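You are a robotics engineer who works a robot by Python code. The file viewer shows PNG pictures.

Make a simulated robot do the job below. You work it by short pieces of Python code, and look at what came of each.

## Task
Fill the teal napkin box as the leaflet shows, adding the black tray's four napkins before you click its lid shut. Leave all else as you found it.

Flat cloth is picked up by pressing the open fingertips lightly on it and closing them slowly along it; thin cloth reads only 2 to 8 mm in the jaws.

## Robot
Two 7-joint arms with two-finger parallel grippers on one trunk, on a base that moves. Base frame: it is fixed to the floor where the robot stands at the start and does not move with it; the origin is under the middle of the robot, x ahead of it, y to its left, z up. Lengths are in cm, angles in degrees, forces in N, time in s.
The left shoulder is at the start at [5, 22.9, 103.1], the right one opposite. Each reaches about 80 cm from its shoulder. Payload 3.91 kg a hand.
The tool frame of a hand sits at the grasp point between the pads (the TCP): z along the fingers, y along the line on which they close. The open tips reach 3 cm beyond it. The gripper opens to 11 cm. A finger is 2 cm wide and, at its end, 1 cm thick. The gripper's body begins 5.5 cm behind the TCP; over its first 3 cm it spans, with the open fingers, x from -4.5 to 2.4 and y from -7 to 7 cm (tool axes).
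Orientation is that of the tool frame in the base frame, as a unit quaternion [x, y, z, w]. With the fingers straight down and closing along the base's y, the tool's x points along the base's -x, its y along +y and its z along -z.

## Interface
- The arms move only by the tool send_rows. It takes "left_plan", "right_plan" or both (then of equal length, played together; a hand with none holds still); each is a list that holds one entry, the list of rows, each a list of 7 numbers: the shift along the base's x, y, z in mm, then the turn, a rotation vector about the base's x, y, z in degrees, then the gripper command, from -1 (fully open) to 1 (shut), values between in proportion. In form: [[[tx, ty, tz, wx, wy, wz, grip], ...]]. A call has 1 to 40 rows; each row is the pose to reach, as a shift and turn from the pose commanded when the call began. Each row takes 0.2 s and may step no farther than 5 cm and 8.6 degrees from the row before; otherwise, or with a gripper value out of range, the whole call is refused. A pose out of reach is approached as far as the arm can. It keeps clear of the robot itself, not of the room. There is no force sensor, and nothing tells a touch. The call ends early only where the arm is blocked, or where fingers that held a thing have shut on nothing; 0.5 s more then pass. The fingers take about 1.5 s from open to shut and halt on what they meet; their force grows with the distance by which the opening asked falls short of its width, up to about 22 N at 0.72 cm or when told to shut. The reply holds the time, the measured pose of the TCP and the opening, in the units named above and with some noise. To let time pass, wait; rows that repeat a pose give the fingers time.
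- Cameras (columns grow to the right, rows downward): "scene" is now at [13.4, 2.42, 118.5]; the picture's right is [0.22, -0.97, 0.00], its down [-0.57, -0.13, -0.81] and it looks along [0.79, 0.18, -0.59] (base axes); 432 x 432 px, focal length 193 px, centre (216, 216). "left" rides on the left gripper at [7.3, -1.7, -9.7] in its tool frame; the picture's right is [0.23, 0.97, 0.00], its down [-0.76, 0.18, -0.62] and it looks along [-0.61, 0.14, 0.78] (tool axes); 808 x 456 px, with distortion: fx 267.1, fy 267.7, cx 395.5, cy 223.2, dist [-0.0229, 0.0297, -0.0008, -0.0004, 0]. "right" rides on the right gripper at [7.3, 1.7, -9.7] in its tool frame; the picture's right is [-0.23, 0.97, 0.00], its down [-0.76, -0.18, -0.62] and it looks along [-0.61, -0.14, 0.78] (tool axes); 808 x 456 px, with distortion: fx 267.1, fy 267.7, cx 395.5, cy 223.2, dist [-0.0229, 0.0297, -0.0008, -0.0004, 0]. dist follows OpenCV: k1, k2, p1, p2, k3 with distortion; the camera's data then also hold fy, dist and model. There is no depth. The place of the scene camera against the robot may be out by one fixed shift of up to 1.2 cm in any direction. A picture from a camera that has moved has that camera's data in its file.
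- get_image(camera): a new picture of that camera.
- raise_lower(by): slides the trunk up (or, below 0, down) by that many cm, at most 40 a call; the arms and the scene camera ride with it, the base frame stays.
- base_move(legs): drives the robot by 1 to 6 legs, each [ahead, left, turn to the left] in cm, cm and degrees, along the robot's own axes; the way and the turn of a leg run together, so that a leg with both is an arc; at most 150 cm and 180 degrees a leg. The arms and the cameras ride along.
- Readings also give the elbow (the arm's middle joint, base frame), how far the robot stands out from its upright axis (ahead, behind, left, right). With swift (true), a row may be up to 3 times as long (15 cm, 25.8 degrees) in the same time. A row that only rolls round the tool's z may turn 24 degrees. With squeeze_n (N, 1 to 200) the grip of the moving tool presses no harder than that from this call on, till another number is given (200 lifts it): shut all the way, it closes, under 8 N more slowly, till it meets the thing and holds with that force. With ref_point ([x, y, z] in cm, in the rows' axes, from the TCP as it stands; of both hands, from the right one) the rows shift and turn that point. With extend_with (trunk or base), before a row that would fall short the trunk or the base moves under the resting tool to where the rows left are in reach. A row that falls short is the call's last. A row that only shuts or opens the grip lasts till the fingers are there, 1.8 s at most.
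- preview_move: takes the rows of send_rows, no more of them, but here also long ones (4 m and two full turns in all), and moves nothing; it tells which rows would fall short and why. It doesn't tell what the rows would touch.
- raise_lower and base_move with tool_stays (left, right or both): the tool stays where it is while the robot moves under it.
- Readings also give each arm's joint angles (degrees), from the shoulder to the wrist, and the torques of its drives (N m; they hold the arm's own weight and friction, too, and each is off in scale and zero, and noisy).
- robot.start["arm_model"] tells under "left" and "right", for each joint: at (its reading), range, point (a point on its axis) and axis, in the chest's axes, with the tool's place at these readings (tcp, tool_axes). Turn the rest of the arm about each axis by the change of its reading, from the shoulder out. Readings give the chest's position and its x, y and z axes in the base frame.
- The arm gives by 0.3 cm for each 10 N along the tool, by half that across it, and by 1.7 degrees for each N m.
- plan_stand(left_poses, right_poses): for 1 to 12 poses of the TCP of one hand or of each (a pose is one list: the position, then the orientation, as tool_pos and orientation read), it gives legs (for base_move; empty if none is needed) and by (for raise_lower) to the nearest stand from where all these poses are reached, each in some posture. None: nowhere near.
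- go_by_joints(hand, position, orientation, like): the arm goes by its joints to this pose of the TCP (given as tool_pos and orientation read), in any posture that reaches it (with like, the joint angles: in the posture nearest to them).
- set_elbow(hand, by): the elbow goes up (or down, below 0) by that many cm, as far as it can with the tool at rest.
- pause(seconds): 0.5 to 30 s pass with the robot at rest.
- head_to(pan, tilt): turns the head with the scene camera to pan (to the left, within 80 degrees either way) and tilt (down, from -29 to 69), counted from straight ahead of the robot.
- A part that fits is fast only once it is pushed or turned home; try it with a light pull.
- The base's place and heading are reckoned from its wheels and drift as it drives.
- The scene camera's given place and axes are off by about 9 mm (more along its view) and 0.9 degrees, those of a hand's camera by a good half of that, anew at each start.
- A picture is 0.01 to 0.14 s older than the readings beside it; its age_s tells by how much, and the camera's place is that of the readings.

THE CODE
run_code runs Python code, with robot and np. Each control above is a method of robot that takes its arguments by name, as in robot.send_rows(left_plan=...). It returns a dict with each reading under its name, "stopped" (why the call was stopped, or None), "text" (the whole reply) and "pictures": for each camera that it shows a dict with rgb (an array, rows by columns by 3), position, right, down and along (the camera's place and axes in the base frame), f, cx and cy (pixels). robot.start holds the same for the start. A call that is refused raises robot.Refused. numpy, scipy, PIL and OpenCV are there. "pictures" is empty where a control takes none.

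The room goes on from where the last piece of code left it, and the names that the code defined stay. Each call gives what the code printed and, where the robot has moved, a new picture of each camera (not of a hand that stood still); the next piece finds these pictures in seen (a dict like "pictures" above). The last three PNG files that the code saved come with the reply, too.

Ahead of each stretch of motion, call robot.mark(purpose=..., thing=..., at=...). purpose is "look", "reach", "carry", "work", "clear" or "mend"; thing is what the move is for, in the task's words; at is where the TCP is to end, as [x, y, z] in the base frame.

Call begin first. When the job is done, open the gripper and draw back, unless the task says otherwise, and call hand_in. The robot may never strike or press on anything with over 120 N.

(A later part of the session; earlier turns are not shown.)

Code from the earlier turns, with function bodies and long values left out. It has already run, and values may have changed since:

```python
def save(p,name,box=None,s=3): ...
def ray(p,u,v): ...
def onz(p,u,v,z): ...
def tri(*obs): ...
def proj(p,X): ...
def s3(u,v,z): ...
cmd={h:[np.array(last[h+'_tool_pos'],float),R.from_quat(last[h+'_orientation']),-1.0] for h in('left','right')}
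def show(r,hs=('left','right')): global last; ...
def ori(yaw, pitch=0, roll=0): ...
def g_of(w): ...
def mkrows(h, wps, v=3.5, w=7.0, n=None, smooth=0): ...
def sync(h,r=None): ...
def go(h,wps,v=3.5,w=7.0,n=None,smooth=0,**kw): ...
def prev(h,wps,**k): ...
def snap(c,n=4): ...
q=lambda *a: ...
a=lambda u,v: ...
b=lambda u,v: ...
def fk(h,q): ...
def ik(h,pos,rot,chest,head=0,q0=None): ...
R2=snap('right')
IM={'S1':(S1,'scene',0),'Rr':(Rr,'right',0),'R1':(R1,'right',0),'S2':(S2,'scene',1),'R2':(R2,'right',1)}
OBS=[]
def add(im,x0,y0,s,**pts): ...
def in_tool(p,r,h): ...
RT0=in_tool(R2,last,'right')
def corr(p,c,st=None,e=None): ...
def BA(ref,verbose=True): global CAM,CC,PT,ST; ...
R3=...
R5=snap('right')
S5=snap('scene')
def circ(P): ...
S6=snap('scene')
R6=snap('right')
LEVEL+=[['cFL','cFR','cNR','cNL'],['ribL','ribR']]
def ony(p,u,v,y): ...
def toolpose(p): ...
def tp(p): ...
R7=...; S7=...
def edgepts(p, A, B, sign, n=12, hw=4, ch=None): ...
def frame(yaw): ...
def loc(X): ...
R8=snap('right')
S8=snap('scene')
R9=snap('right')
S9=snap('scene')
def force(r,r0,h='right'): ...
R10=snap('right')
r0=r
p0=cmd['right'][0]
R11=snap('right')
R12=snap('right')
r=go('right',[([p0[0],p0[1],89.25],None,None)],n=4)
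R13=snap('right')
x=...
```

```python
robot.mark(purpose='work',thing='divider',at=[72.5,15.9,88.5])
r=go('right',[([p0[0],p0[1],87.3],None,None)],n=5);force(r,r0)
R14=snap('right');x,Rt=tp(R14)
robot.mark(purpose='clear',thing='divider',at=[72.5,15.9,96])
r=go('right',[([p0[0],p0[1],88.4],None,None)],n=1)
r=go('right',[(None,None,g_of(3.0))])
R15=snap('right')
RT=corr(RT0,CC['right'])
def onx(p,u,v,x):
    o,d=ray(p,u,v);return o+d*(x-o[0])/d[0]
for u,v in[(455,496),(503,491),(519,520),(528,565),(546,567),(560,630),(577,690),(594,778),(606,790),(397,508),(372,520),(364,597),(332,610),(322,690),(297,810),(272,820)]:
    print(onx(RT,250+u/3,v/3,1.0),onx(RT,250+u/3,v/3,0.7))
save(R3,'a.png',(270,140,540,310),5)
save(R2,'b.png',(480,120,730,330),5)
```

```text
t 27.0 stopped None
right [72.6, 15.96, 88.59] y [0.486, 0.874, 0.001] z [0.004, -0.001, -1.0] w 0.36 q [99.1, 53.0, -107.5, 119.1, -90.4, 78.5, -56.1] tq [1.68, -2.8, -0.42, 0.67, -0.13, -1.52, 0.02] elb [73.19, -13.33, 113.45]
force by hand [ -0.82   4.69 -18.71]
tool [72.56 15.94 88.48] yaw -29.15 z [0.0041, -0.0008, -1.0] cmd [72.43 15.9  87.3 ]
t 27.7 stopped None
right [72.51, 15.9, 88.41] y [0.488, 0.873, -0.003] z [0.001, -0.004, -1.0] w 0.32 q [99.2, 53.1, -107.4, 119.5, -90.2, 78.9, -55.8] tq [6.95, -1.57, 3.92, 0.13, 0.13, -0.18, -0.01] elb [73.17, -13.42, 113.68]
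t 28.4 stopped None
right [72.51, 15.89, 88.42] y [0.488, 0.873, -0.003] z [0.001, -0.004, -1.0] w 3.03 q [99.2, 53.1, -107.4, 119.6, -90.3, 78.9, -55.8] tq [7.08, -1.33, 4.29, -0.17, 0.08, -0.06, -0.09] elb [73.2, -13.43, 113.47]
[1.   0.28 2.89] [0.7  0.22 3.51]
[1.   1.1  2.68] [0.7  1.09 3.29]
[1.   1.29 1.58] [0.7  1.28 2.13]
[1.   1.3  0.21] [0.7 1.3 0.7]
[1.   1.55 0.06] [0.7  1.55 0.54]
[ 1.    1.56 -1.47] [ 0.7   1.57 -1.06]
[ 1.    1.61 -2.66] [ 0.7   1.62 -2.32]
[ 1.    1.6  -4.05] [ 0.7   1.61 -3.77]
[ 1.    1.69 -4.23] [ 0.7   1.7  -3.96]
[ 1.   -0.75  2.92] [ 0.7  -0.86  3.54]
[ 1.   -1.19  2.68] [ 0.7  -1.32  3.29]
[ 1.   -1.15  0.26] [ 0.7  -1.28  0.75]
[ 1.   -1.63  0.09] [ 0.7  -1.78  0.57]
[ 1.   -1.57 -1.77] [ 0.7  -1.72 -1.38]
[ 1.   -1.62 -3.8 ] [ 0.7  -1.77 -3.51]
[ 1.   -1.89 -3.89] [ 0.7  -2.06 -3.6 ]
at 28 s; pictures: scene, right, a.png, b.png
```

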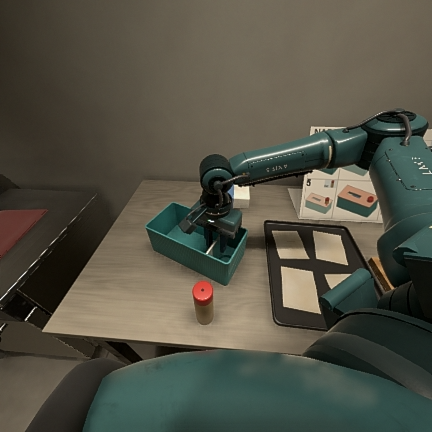

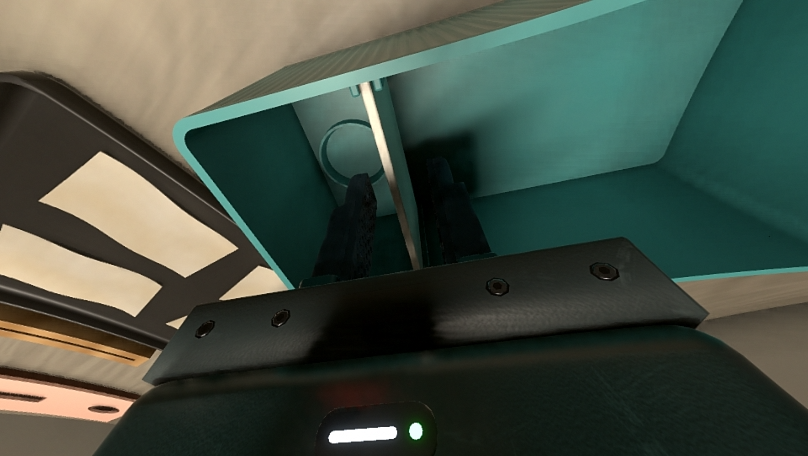

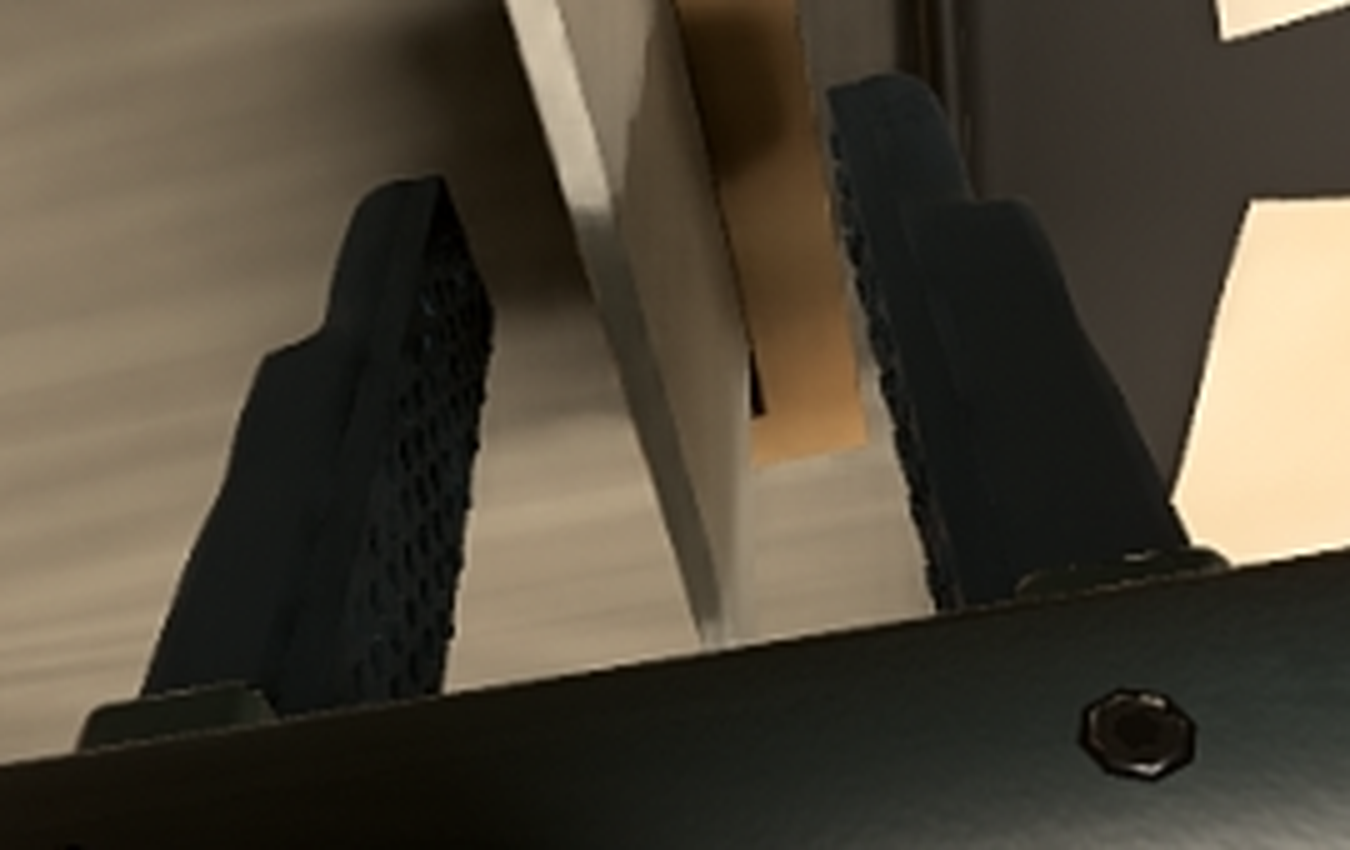

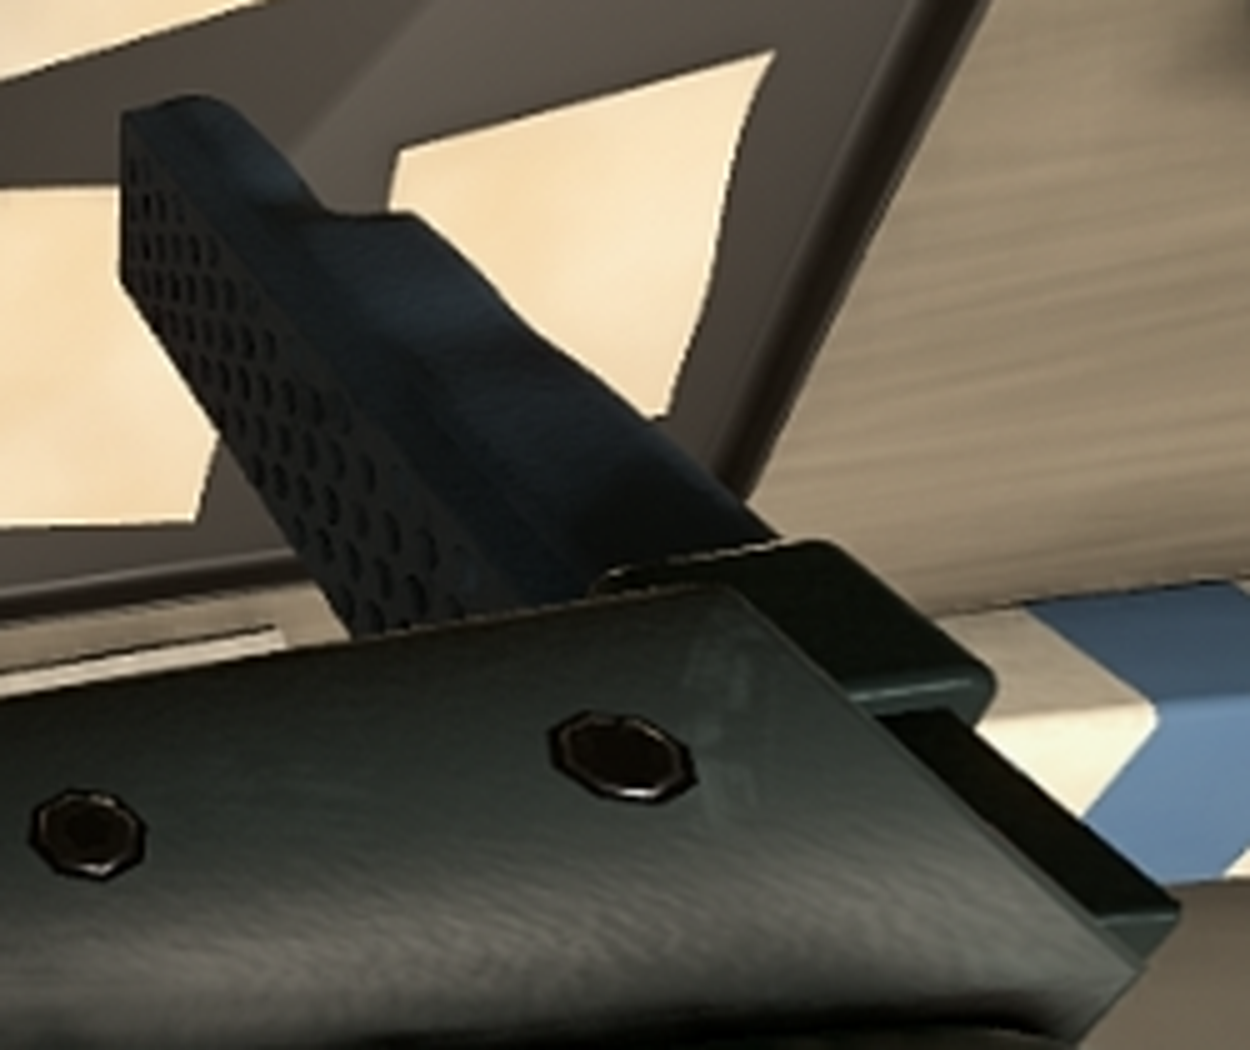

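```python
wp=[([72.45,15.9,94.0],None,None),([76,15.3,96.5],ori(-36),g_of(5)),([98,11.6,96],ori(-93),-1),([100,11.4,92],ori(-96),-1)]
pr=prev('right',wp,v=3,w=7,smooth=1)
if 'every row' in pr['text']:
    robot.mark(purpose='reach',thing='napkin pack',at=[100,11.4,85.8])
    r=go('right',wp,v=3,w=7,smooth=1)
    R16=snap('right');S16=snap('scene');tp(R16);save(R16,'a.png',s=2);save(S16,'c.png',(140,160,270,300),8)
```

```text
every row is in reach
t 31.8 stopped None
right [99.93, 11.46, 92.08] y [0.995, -0.102, 0.004] z [0.004, 0.001, -1.0] w 10.99 q [95.8, 37.4, -104.9, 46.0, -78.8, 84.9, -47.2] tq [11.05, -1.38, 3.02, -1.15, -0.03, -0.24, 0.02] elb [75.06, -5.13, 113.04]
tool [100.2   11.31  92.09] yaw -95.74 z [0.002, 0.0008, -1.0] cmd [100.   11.4  92. ]
at 32 s; pictures: scene, right, a.png, c.png
```

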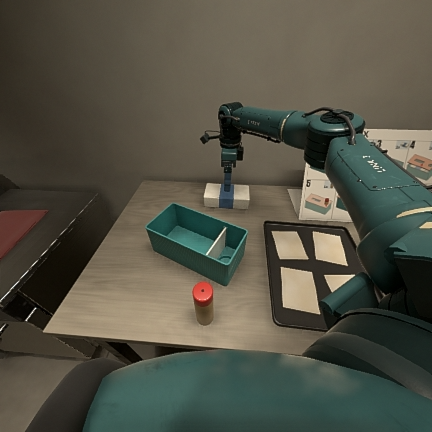

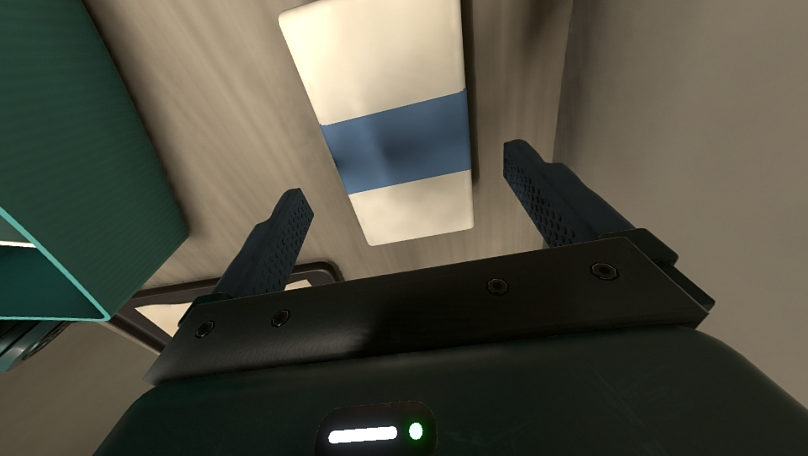

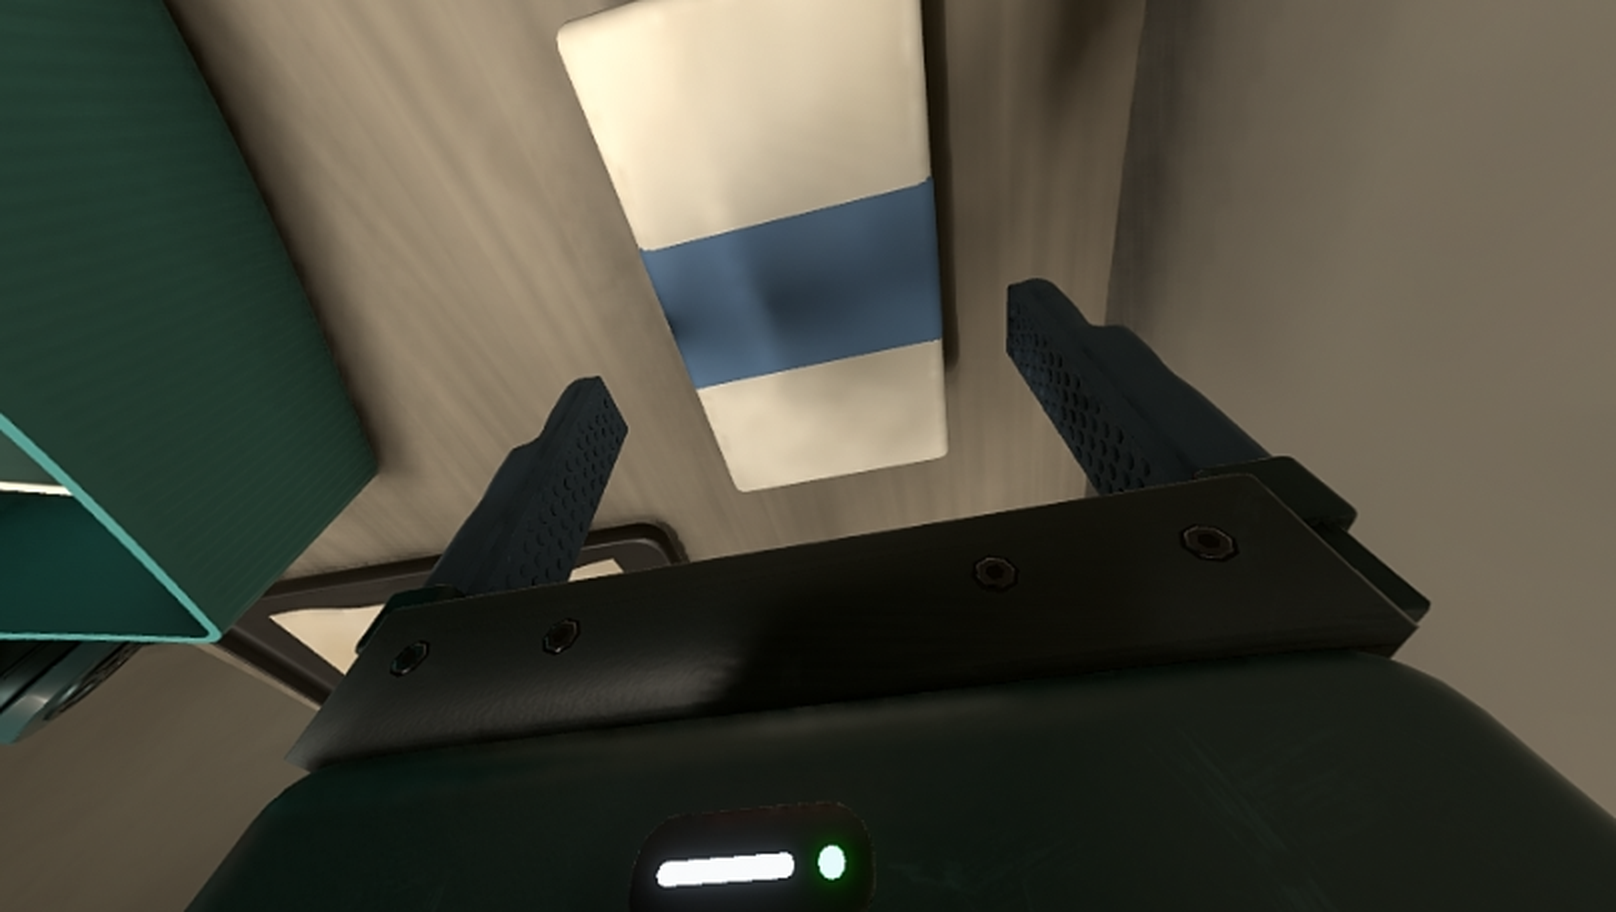

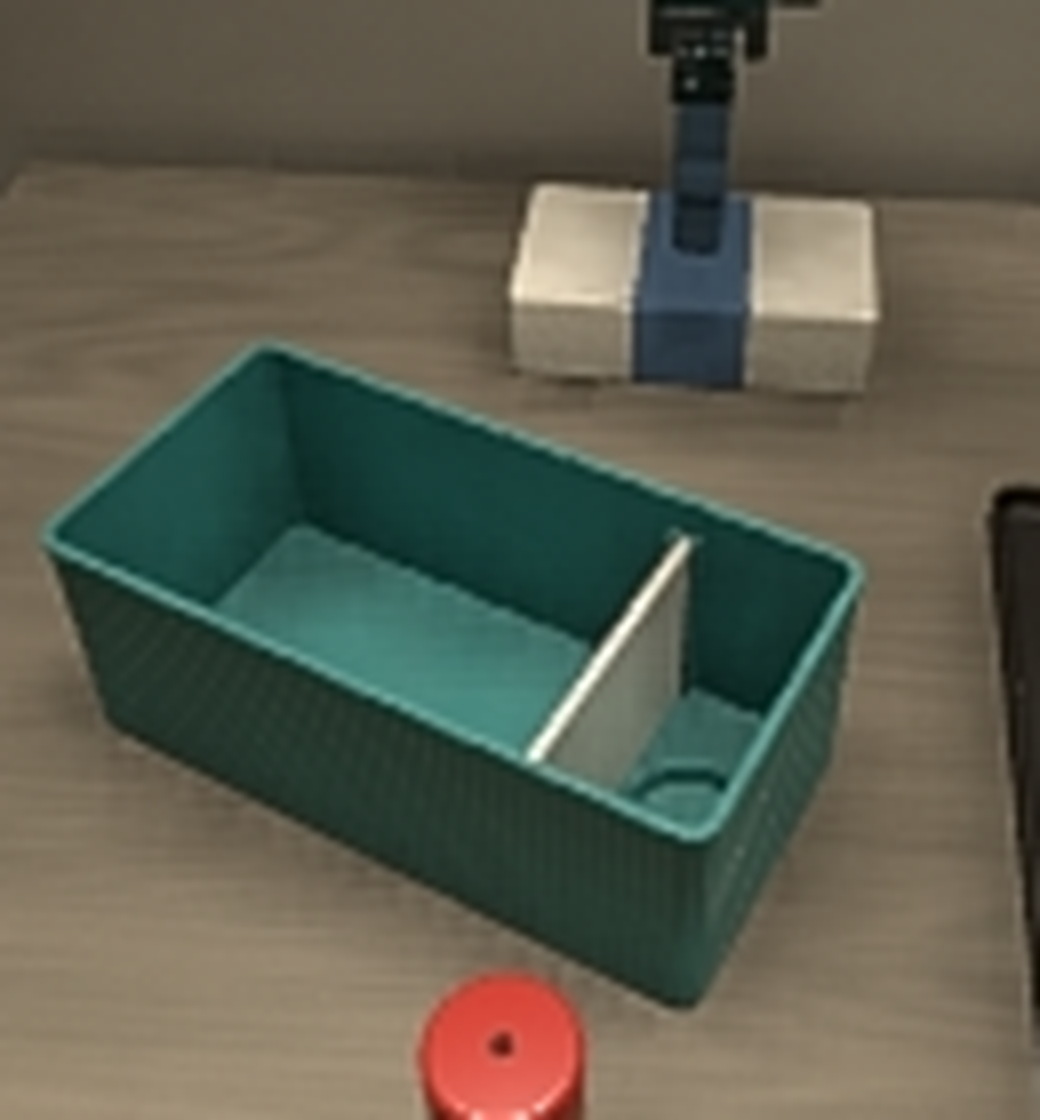

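```python
IM['R16']=(R16,'right',2);IM['R10']=(R10,'right',2)
add('R16',0,0,2,bLft=(641,249),bRft=(696,388),bLbt=(930,179),bRbt=(940,339),FLnl=(268,614),cFR=(216,637))
add('S6',140,175,10,bRbt=(940,92))
add('R10',0,0,2,NLnl=(205,303),NLnr=(81,402),NLfr=(372,554),NLfl=(478,496),NRnl=(12,446),NRfl=(327,573),NRfr=(274,632),FLnl=(518,530),FLnr=(438,597),FRnl=(332,646),cNR=(365,255))
add('R10',300,50,7,nribR=(383,325),nribL=(541,285))
add('R7',330,10,10,nribR=(389,415),nribL=(512,382))
LEVEL[4].append('bRbt');LEVEL[-1]+=['nribR','nribL']
BA(2)
C=CAM['R16'];zp=PT['bLft'][2]
for nm,A,B in [('front',(283,30),(317,117)),('front2',(351,200),(367,238)),('frontband',(322,130),(346,189)),('back',(461,5),(464,85)),('backband',(467,95),(470,165)),('right',(376,244),(466,229)),('left',(288,10),(312,2))]:
    e=edgepts(C,A,B,0,hw=4,ch=[1,0,-1] if 'band' in nm else None);W=np.array([onz(C,u,v,zp-0.15) for u,v in e])-[100,11.4,0];a,b=frame(-6);W=np.c_[W@a,W@b];print(nm,W[0],W[-1])
```

```text
cam {'scene': array([-0.04,  0.06, -1.56, -0.27,  0.07, -0.01]), 'right': array([-0.22,  0.2 ,  0.14,  0.28, -0.31,  0.42]), 'left': array([-0., -0., -0., -0.,  0.,  0.])} stands {0: array([-0.41,  0.17,  0.19]), 1: array([-0.08,  0.17,  0.52])}
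S1 rms 0.43 [-0.02 -0.02  0.    0.03 -0.05 -0.04] []
Rr rms 0.49 [-0.05  0.    0.    0.   -0.02 -0.  ] []
R1 rms 0.44 [ 0.02 -0.01 -0.    0.05 -0.01  0.02] []
S2 rms 0.46 [ 0.05  0.03  0.   -0.02  0.06 -0.  ] []
R2 rms 0.35 [-0.08 -0.01 -0.03  0.02 -0.05  0.02] []
R3 rms 0.21 [ 0.06  0.05 -0.03 -0.04  0.02  0.07] []
R5 rms 0.3 [ 0.05  0.02  0.02 -0.04  0.12 -0.  ] []
S6 rms 0.38 [-0.03 -0.01 -0.01 -0.02 -0.01  0.04] []
R6 rms 0.24 [-0.04 -0.01  0.03  0.   -0.04 -0.01] []
R7 rms 0.62 [-0.04  0.04 -0.03 -0.08 -0.06 -0.05] [('FRnl', 1.8), ('cNR', 1.4)]
R16 rms 38.25 [-0.02 -0.05  0.05  0.14  0.13 -0.05] [('FLnl', 93.7)]
R10 rms 13.23 [ 0.04 -0.01  0.01 -0.02 -0.08  0.01] [('FRnl', 47.7)]
tips [ 1.09 -1.73  0.83  0.9  -0.62 -1.21  0.74  1.22]
FLfl [83.35 -2.39 80.17]; FLfr [ 83.04 -10.64  80.29]; FLnl [72.11 -2.22 80.7 ]; FLnr [ 71.93 -10.48  80.6 ]; FRfl [ 82.88 -15.77  80.42]; FRfr [ 80.58 -23.67  80.48]; FRnl [ 72.03 -12.83  80.54]; FRnr [ 69.9  -20.55  80.29]; NLfl [69.76 -1.93 80.3 ]; NLfr [68.05 -9.96 80.28]; NLnl [58.9   0.39 80.52]; NLnr [57.15 -7.64 80.55]; NRfl [ 67.03 -12.68  80.57]; NRfr [ 67.02 -20.88  80.51]; NRnl [ 55.87 -12.67  80.25]; NRnr [ 55.87 -20.89  80.22]; bLb [95.65 14.47 80.16]; bLbt [105.02  13.6   84.65]; bLft [95.97 14.55 84.5 ]; bRb [95.11  9.23 80.18]; bRbt [104.46   8.29  84.57]; bRft [95.43  9.28 84.53]; cFL [86.69 28.91 89.56]; cFR [74.75  7.66 89.53]; cNL [76.43 34.56 89.56]; cNR [64.46 13.65 89.58]; cap [57.22 18.51 92.22]; divf [ 70.07 -29.26  88.11]; divn [ 58.56 -28.25  88.1 ]; lidfl [ 77.66 -48.84  80.91]; lidfr [ 75.45 -61.48  80.85]; lidnl [ 52.76 -44.34  80.93]; lidnr [ 50.5  -56.92  80.9 ]; nribL [68.15 18.85 88.28]; nribR [67.74 18.14 88.28]; ribL [77.63 13.64 88.28]; ribR [77.17 12.92 88.28]; slfl [ 65.91 -51.76  80.92]; slfr [ 65.49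 -54.55  80.84]; slnl [ 56.33 -50.06  80.92]; slnr [ 55.85 -52.82  80.92]; stfl [ 71.46 -27.15  81.78]; stnl [ 57.55 -25.9   81.82]; stnr [ 57.23 -29.44  81.83]; front [-4.42  7.69] [-4.42  3.17]
front2 [-4.41 -3.26] [-4.41 -7.3 ]
frontband [-4.46  2.32] [-4.46 -2.24]
back [4.87 6.58] [4.86 2.87]
backband [4.92 2.29] [ 4.9  -2.41]
right [-3.75 -8.27] [ 4.13 -8.32]
left [-3.69  8.35] [-2.37  8.46]
at 32 s; pictures: none, as the robot has not moved
```

```python
OBS[:]=[o for o in OBS if (o[0],o[1]) not in(('R16','FLnl'),('R10','FRnl'))]
robot.mark(purpose='reach',thing='napkin pack',at=[100.5,16.2,86.2])
wp=[([100.5,16.2,88.8],None,None),([100.5,16.2,86.15],None,None)]
pr=prev('right',wp,v=1.5,smooth=1)
if 'every row' in pr['text']:
    r=go('right',wp,v=1.5,smooth=1)
    r0=go('right',[(None,None,1)])
    R17=snap('right');S17=snap('scene');tp(R17);save(R17,'a.png',s=2);save(S17,'c.png',(190,150,270,220),12)
```

```text
every row is in reach
t 33.8 stopped None
right [100.61, 16.26, 86.14] y [0.995, -0.102, 0.004] z [0.004, 0.001, -1.0] w 10.99 q [87.9, 25.9, -103.9, 31.2, -78.3, 80.5, -50.2] tq [11.5, -1.1, 2.15, -2.1, 0.07, -0.17, -0.11] elb [75.04, 1.55, 109.64]
t 34.8 stopped None
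right [100.62, 16.26, 86.14] y [0.995, -0.102, 0.004] z [0.004, 0.001, -1.0] w 9.34 q [87.9, 25.9, -103.9, 31.2, -78.3, 80.5, -50.2] tq [11.55, -0.75, 2.14, -1.43, 0.09, -0.15, -0.05] elb [75.04, 1.55, 109.64]
tool [100.73  16.31  86.06] yaw -95.81 z [0.0042, 0.002, -1.0] cmd [100.5   16.2   86.15]
at 35 s; pictures: scene, right, a.png, c.png
```

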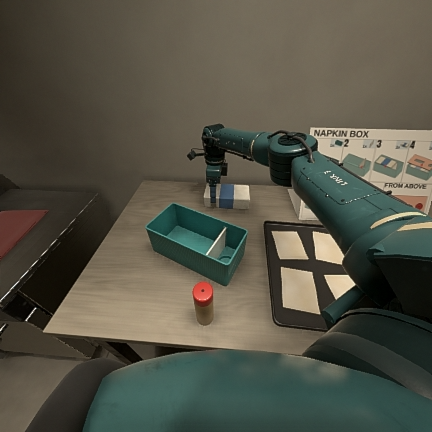

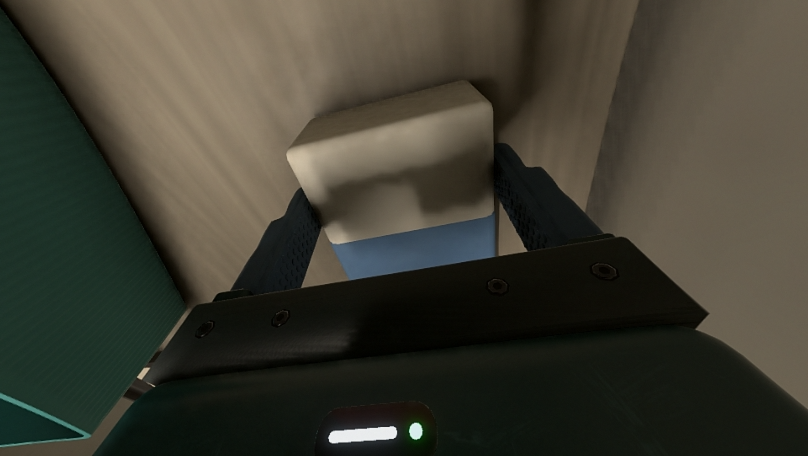

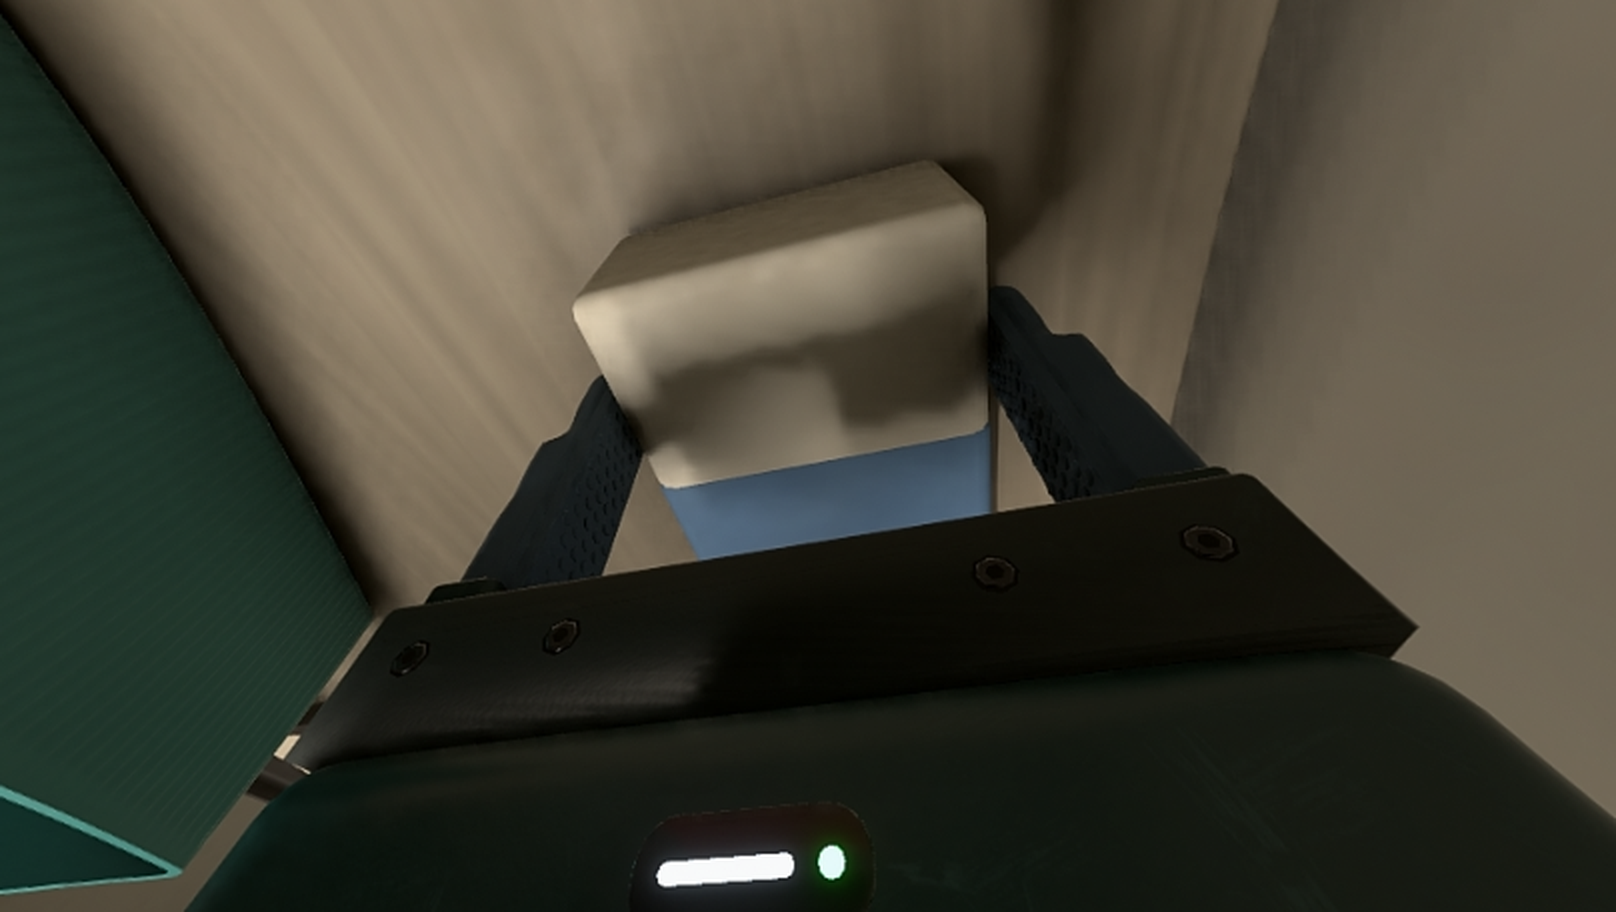

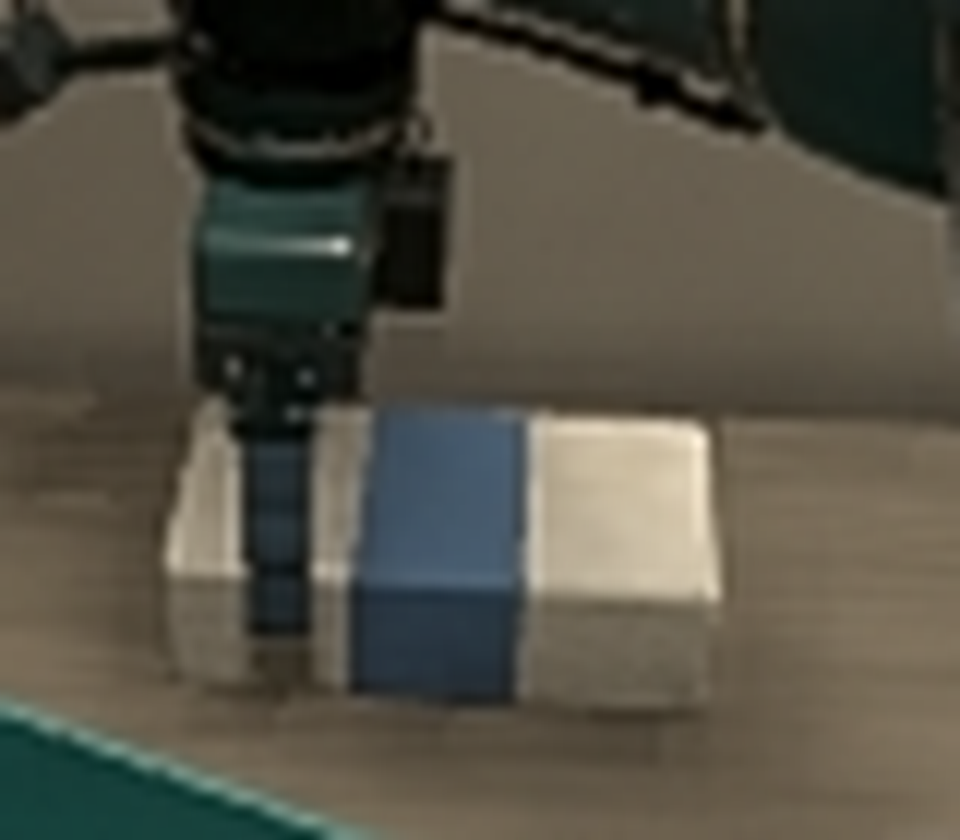

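```python
robot.mark(purpose='carry',thing='napkin pack',at=[79.5,28,90])
r=go('right',[([100.2,16.3,90.5],None,None)],v=1.2);force(r,r0)
R18=snap('right');S18=snap('scene');tp(R18);save(R18,'a.png',s=2);save(S18,'c.png',(190,150,270,220),12)
```

```text
t 36.3 stopped None
right [100.36, 16.3, 90.55] y [0.995, -0.102, 0.003] z [0.003, 0.003, -1.0] w 9.34 q [92.5, 27.8, -103.6, 35.3, -78.6, 84.4, -48.1] tq [11.88, -1.46, 2.54, -2.19, 0.07, 0.06, -0.1] elb [75.08, 0.11, 111.95]
force by hand [0.79 0.83 0.4 ]
tool [100.35  16.38  90.53] yaw -95.69 z [0.0046, 0.0035, -1.0] cmd [100.2  16.3  90.5]
at 36 s; pictures: scene, right, a.png, c.png
```

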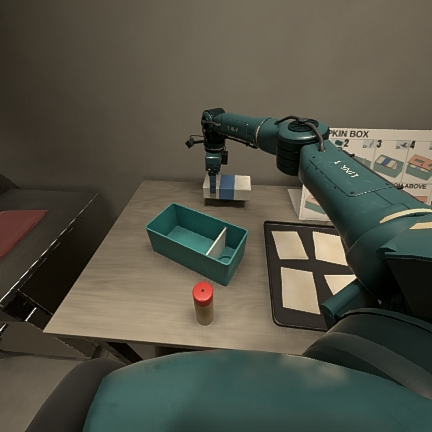

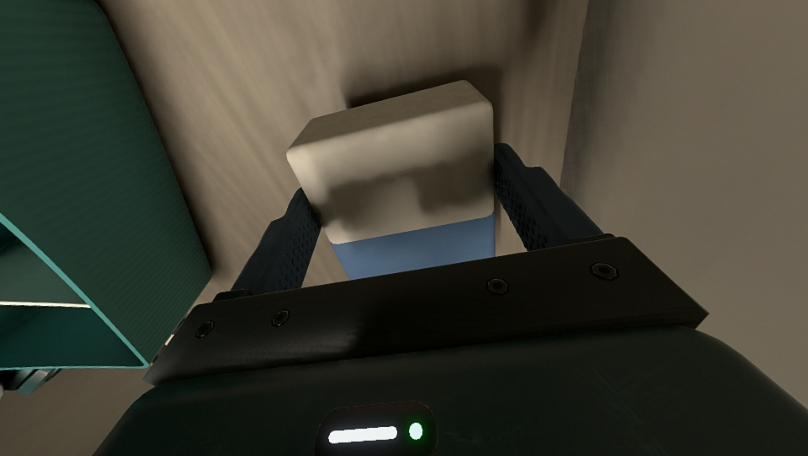

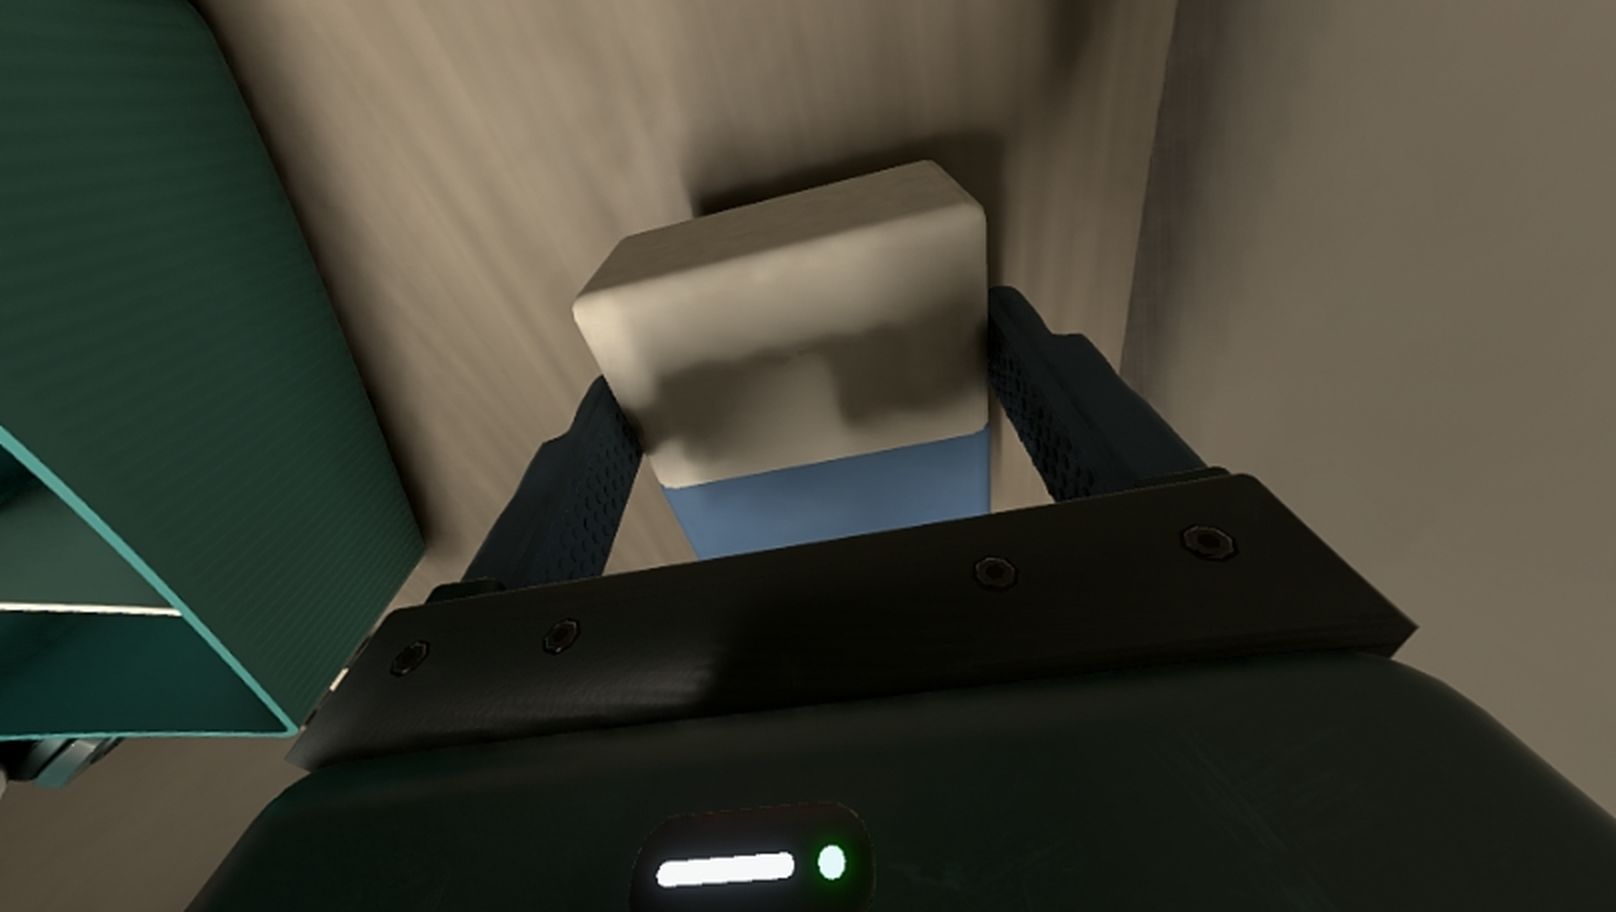

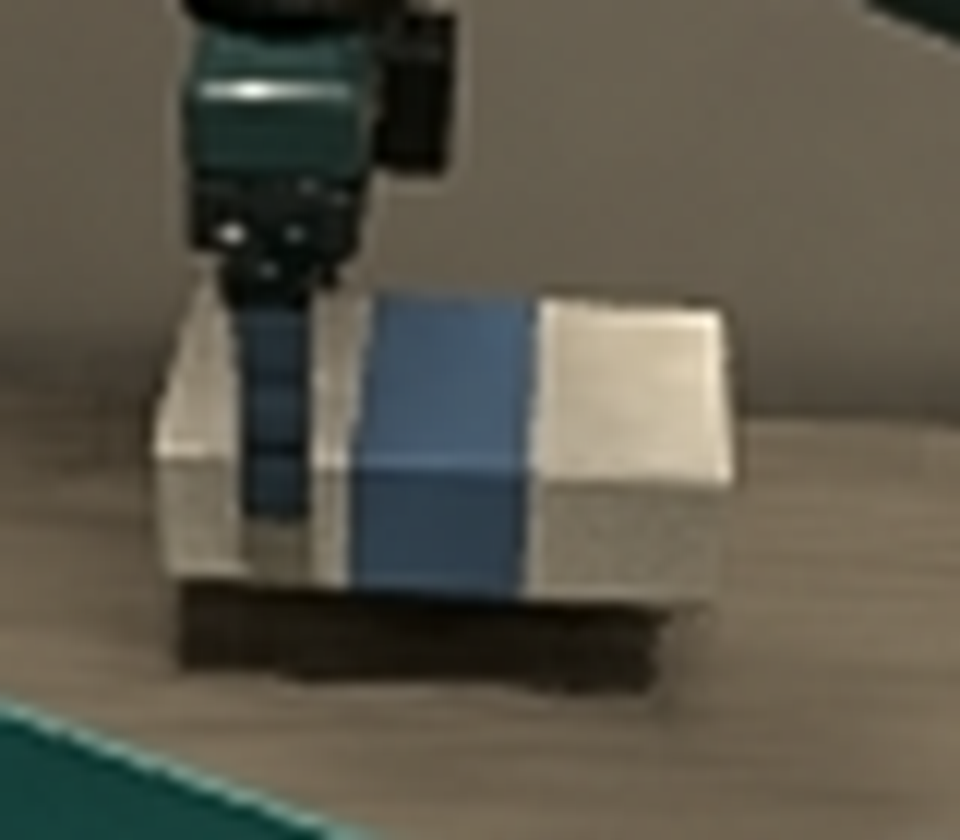

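```python
us,ul=frame(-29.3);O=np.array([72.7,16.0,0])
def Wb(s,l,z): return O+s*us+l*ul+[0,0,z]
wp=[([99,17,97],None,None),([94,20,100],ori(-103,-2),None),(Wb(-0.1,13.3,100),ori(-119.3,-8),None),(Wb(-0.1,13.3,98.3),None,None)]
pr=prev('right',wp,v=2.2,w=5,smooth=2)
if 'every row' in pr['text']:
    r=go('right',wp,v=2.2,w=5,smooth=2)
    R19=snap('right');S19=snap('scene');x,Rt=tp(R19);print(loc(x));save(R19,'a.png',s=2);save(S19,'c.png',(130,150,260,290),8)
```

```text
every row is in reach
t 40.1 stopped None
right [79.19, 27.66, 98.31] y [0.872, -0.49, 0.001] z [0.07, 0.122, -0.99] w 9.34 q [108.1, 35.1, -104.0, 94.5, -79.3, 78.4, 26.3] tq [9.59, -1.54, 5.03, -1.88, 0.03, -0.32, -0.04] elb [74.11, -4.32, 119.15]
tool [79.26 27.76 98.32] yaw -119.35 z [0.071, 0.1207, -0.9901] cmd [79.12 27.65 98.3 ]
[[-0.03 13.47 98.32]]
at 40 s; pictures: scene, right, a.png, c.png
```

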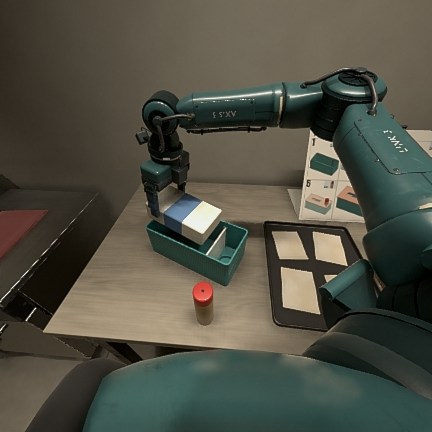

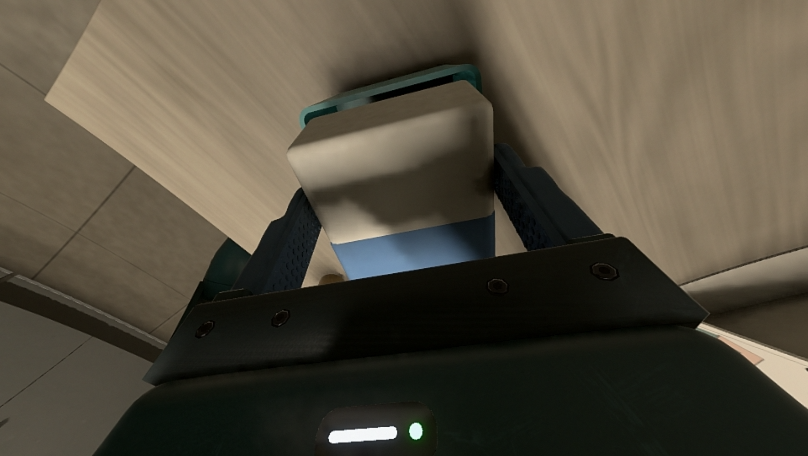

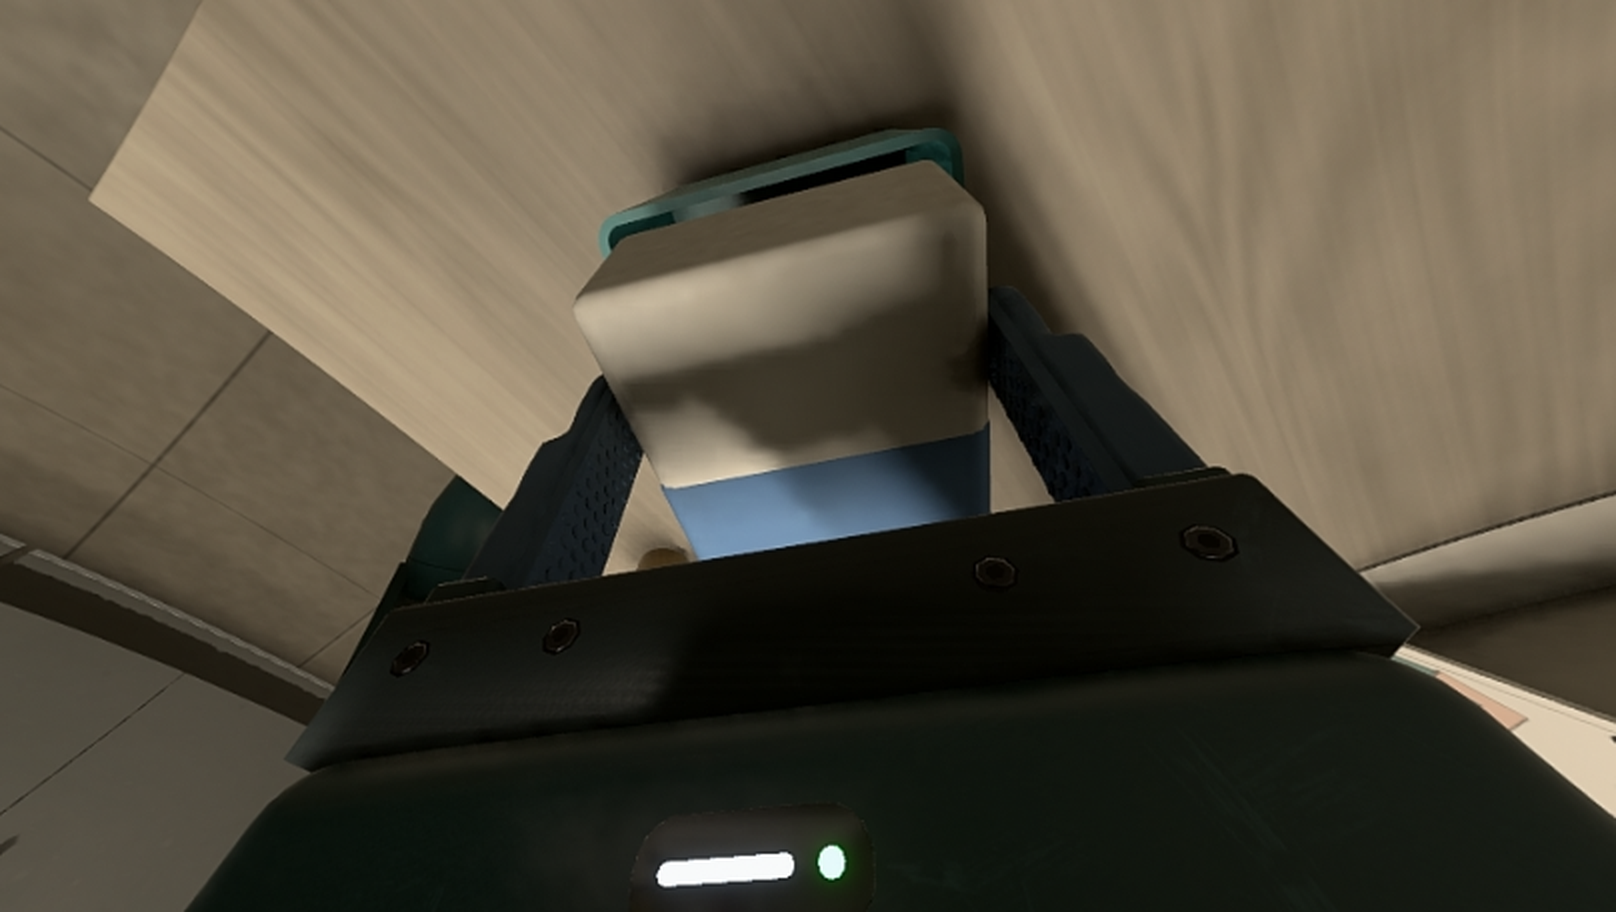

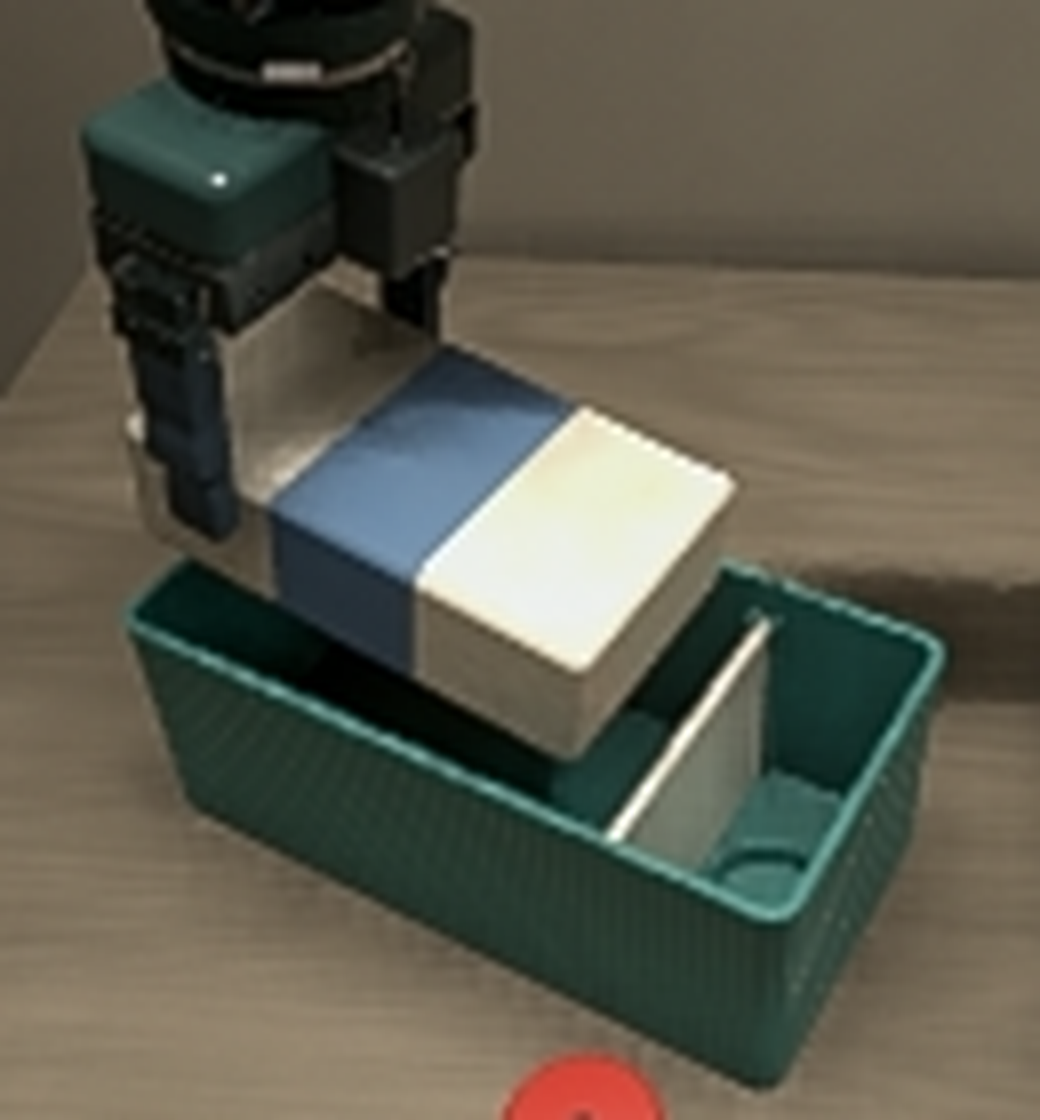

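```python
C=corr(R19,CC['right']);zr=89.55
save(R19,'a.png',(285,50,500,160),7)
def rimline(C,A,B,z,sg=0,hw=3,ch=[-1,1,0.5],n=6):
    e=edgepts(C,A,B,sg,hw=hw,ch=ch,n=n);return loc([onz(C,u,v,z) for u,v in e])
print('end inner',rimline(C,(375,95.5),(448,76),zr,-1,ch=[0,1,0]))
print('end outer',rimline(C,(375,91),(448,71.5),zr,1,ch=[0,1,0]))
print('near outer',rimline(C,(300,120),(303,126),zr,0,ch=[-1,1,0],n=3))
print('far outer',rimline(C,(481.5,80),(482,89),zr,0,ch=[-1,1,0],n=3))
RT=corr(RT0,CC['right'])
e=edgepts(R19,(320,116.5),(455,81.5),0,ch=[1,-0.5,0],n=5,hw=3);Pb=np.array([onz(RT,u,v,6.05) for u,v in e]);print(Pb,loc(x+Rt.apply(Pb)))
for A,B in(((290,162),(300,184)),((493,115),(494,140))):
    e=edgepts(R18,A,B,0,n=3,hw=3);Pb=np.array([onz(RT,u,v,1.65) for u,v in e]);print(Pb,loc(x+Rt.apply(Pb)))
CS=corr(S19,CC['scene'])
print(loc(onz(CS,130+580/8,150+668/8,95.0)),loc(onz(CS,130+735/8,150+485/8,95.0)))
```

```text
end inner [[-0.92 17.99 89.55]
 [ 0.08 17.98 89.55]
 [ 1.06 17.99 89.55]
 [ 2.02 17.99 89.55]
 [ 2.97 17.99 89.55]
 [ 3.91 17.99 89.55]]
end outer [[-0.85 18.35 89.55]
 [ 0.14 18.35 89.55]
 [ 1.11 18.35 89.55]
 [ 2.06 18.36 89.55]
 [ 3.   18.36 89.55]
 [ 3.92 18.36 89.55]]
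near outer [[-6.49 17.68 89.55]
 [-6.54 17.46 89.55]
 [-6.56 17.24 89.55]]
far outer [[ 5.94 17.24 89.55]
 [ 5.94 16.98 89.55]
 [ 5.94 16.72 89.55]]
[[ 3.57 -3.9   6.05]
 [ 3.6  -1.86  6.05]
 [ 3.55  0.1   6.05]
 [ 3.54  1.99  6.05]
 [ 3.53  3.82  6.05]] [[-3.91 17.86 92.82]
 [-1.87 17.88 92.83]
 [ 0.09 17.83 92.83]
 [ 1.98 17.82 92.84]
 [ 3.81 17.8  92.84]]
[[ 2.96 -4.65  1.65]
 [ 2.4  -4.65  1.65]
 [ 1.8  -4.65  1.65]] [[-4.67 16.64 97.09]
 [-4.68 16.08 97.01]
 [-4.67 15.49 96.93]]
[[2.91 4.55 1.65]
 [2.39 4.54 1.65]
 [1.82 4.55 1.65]] [[ 4.52 16.58 97.11]
 [ 4.52 16.06 97.04]
 [ 4.53 15.5  96.96]]
[[-4.64  0.67 95.  ]] [[ 4.29  0.48 95.  ]]
at 40 s; pictures: a.png
```

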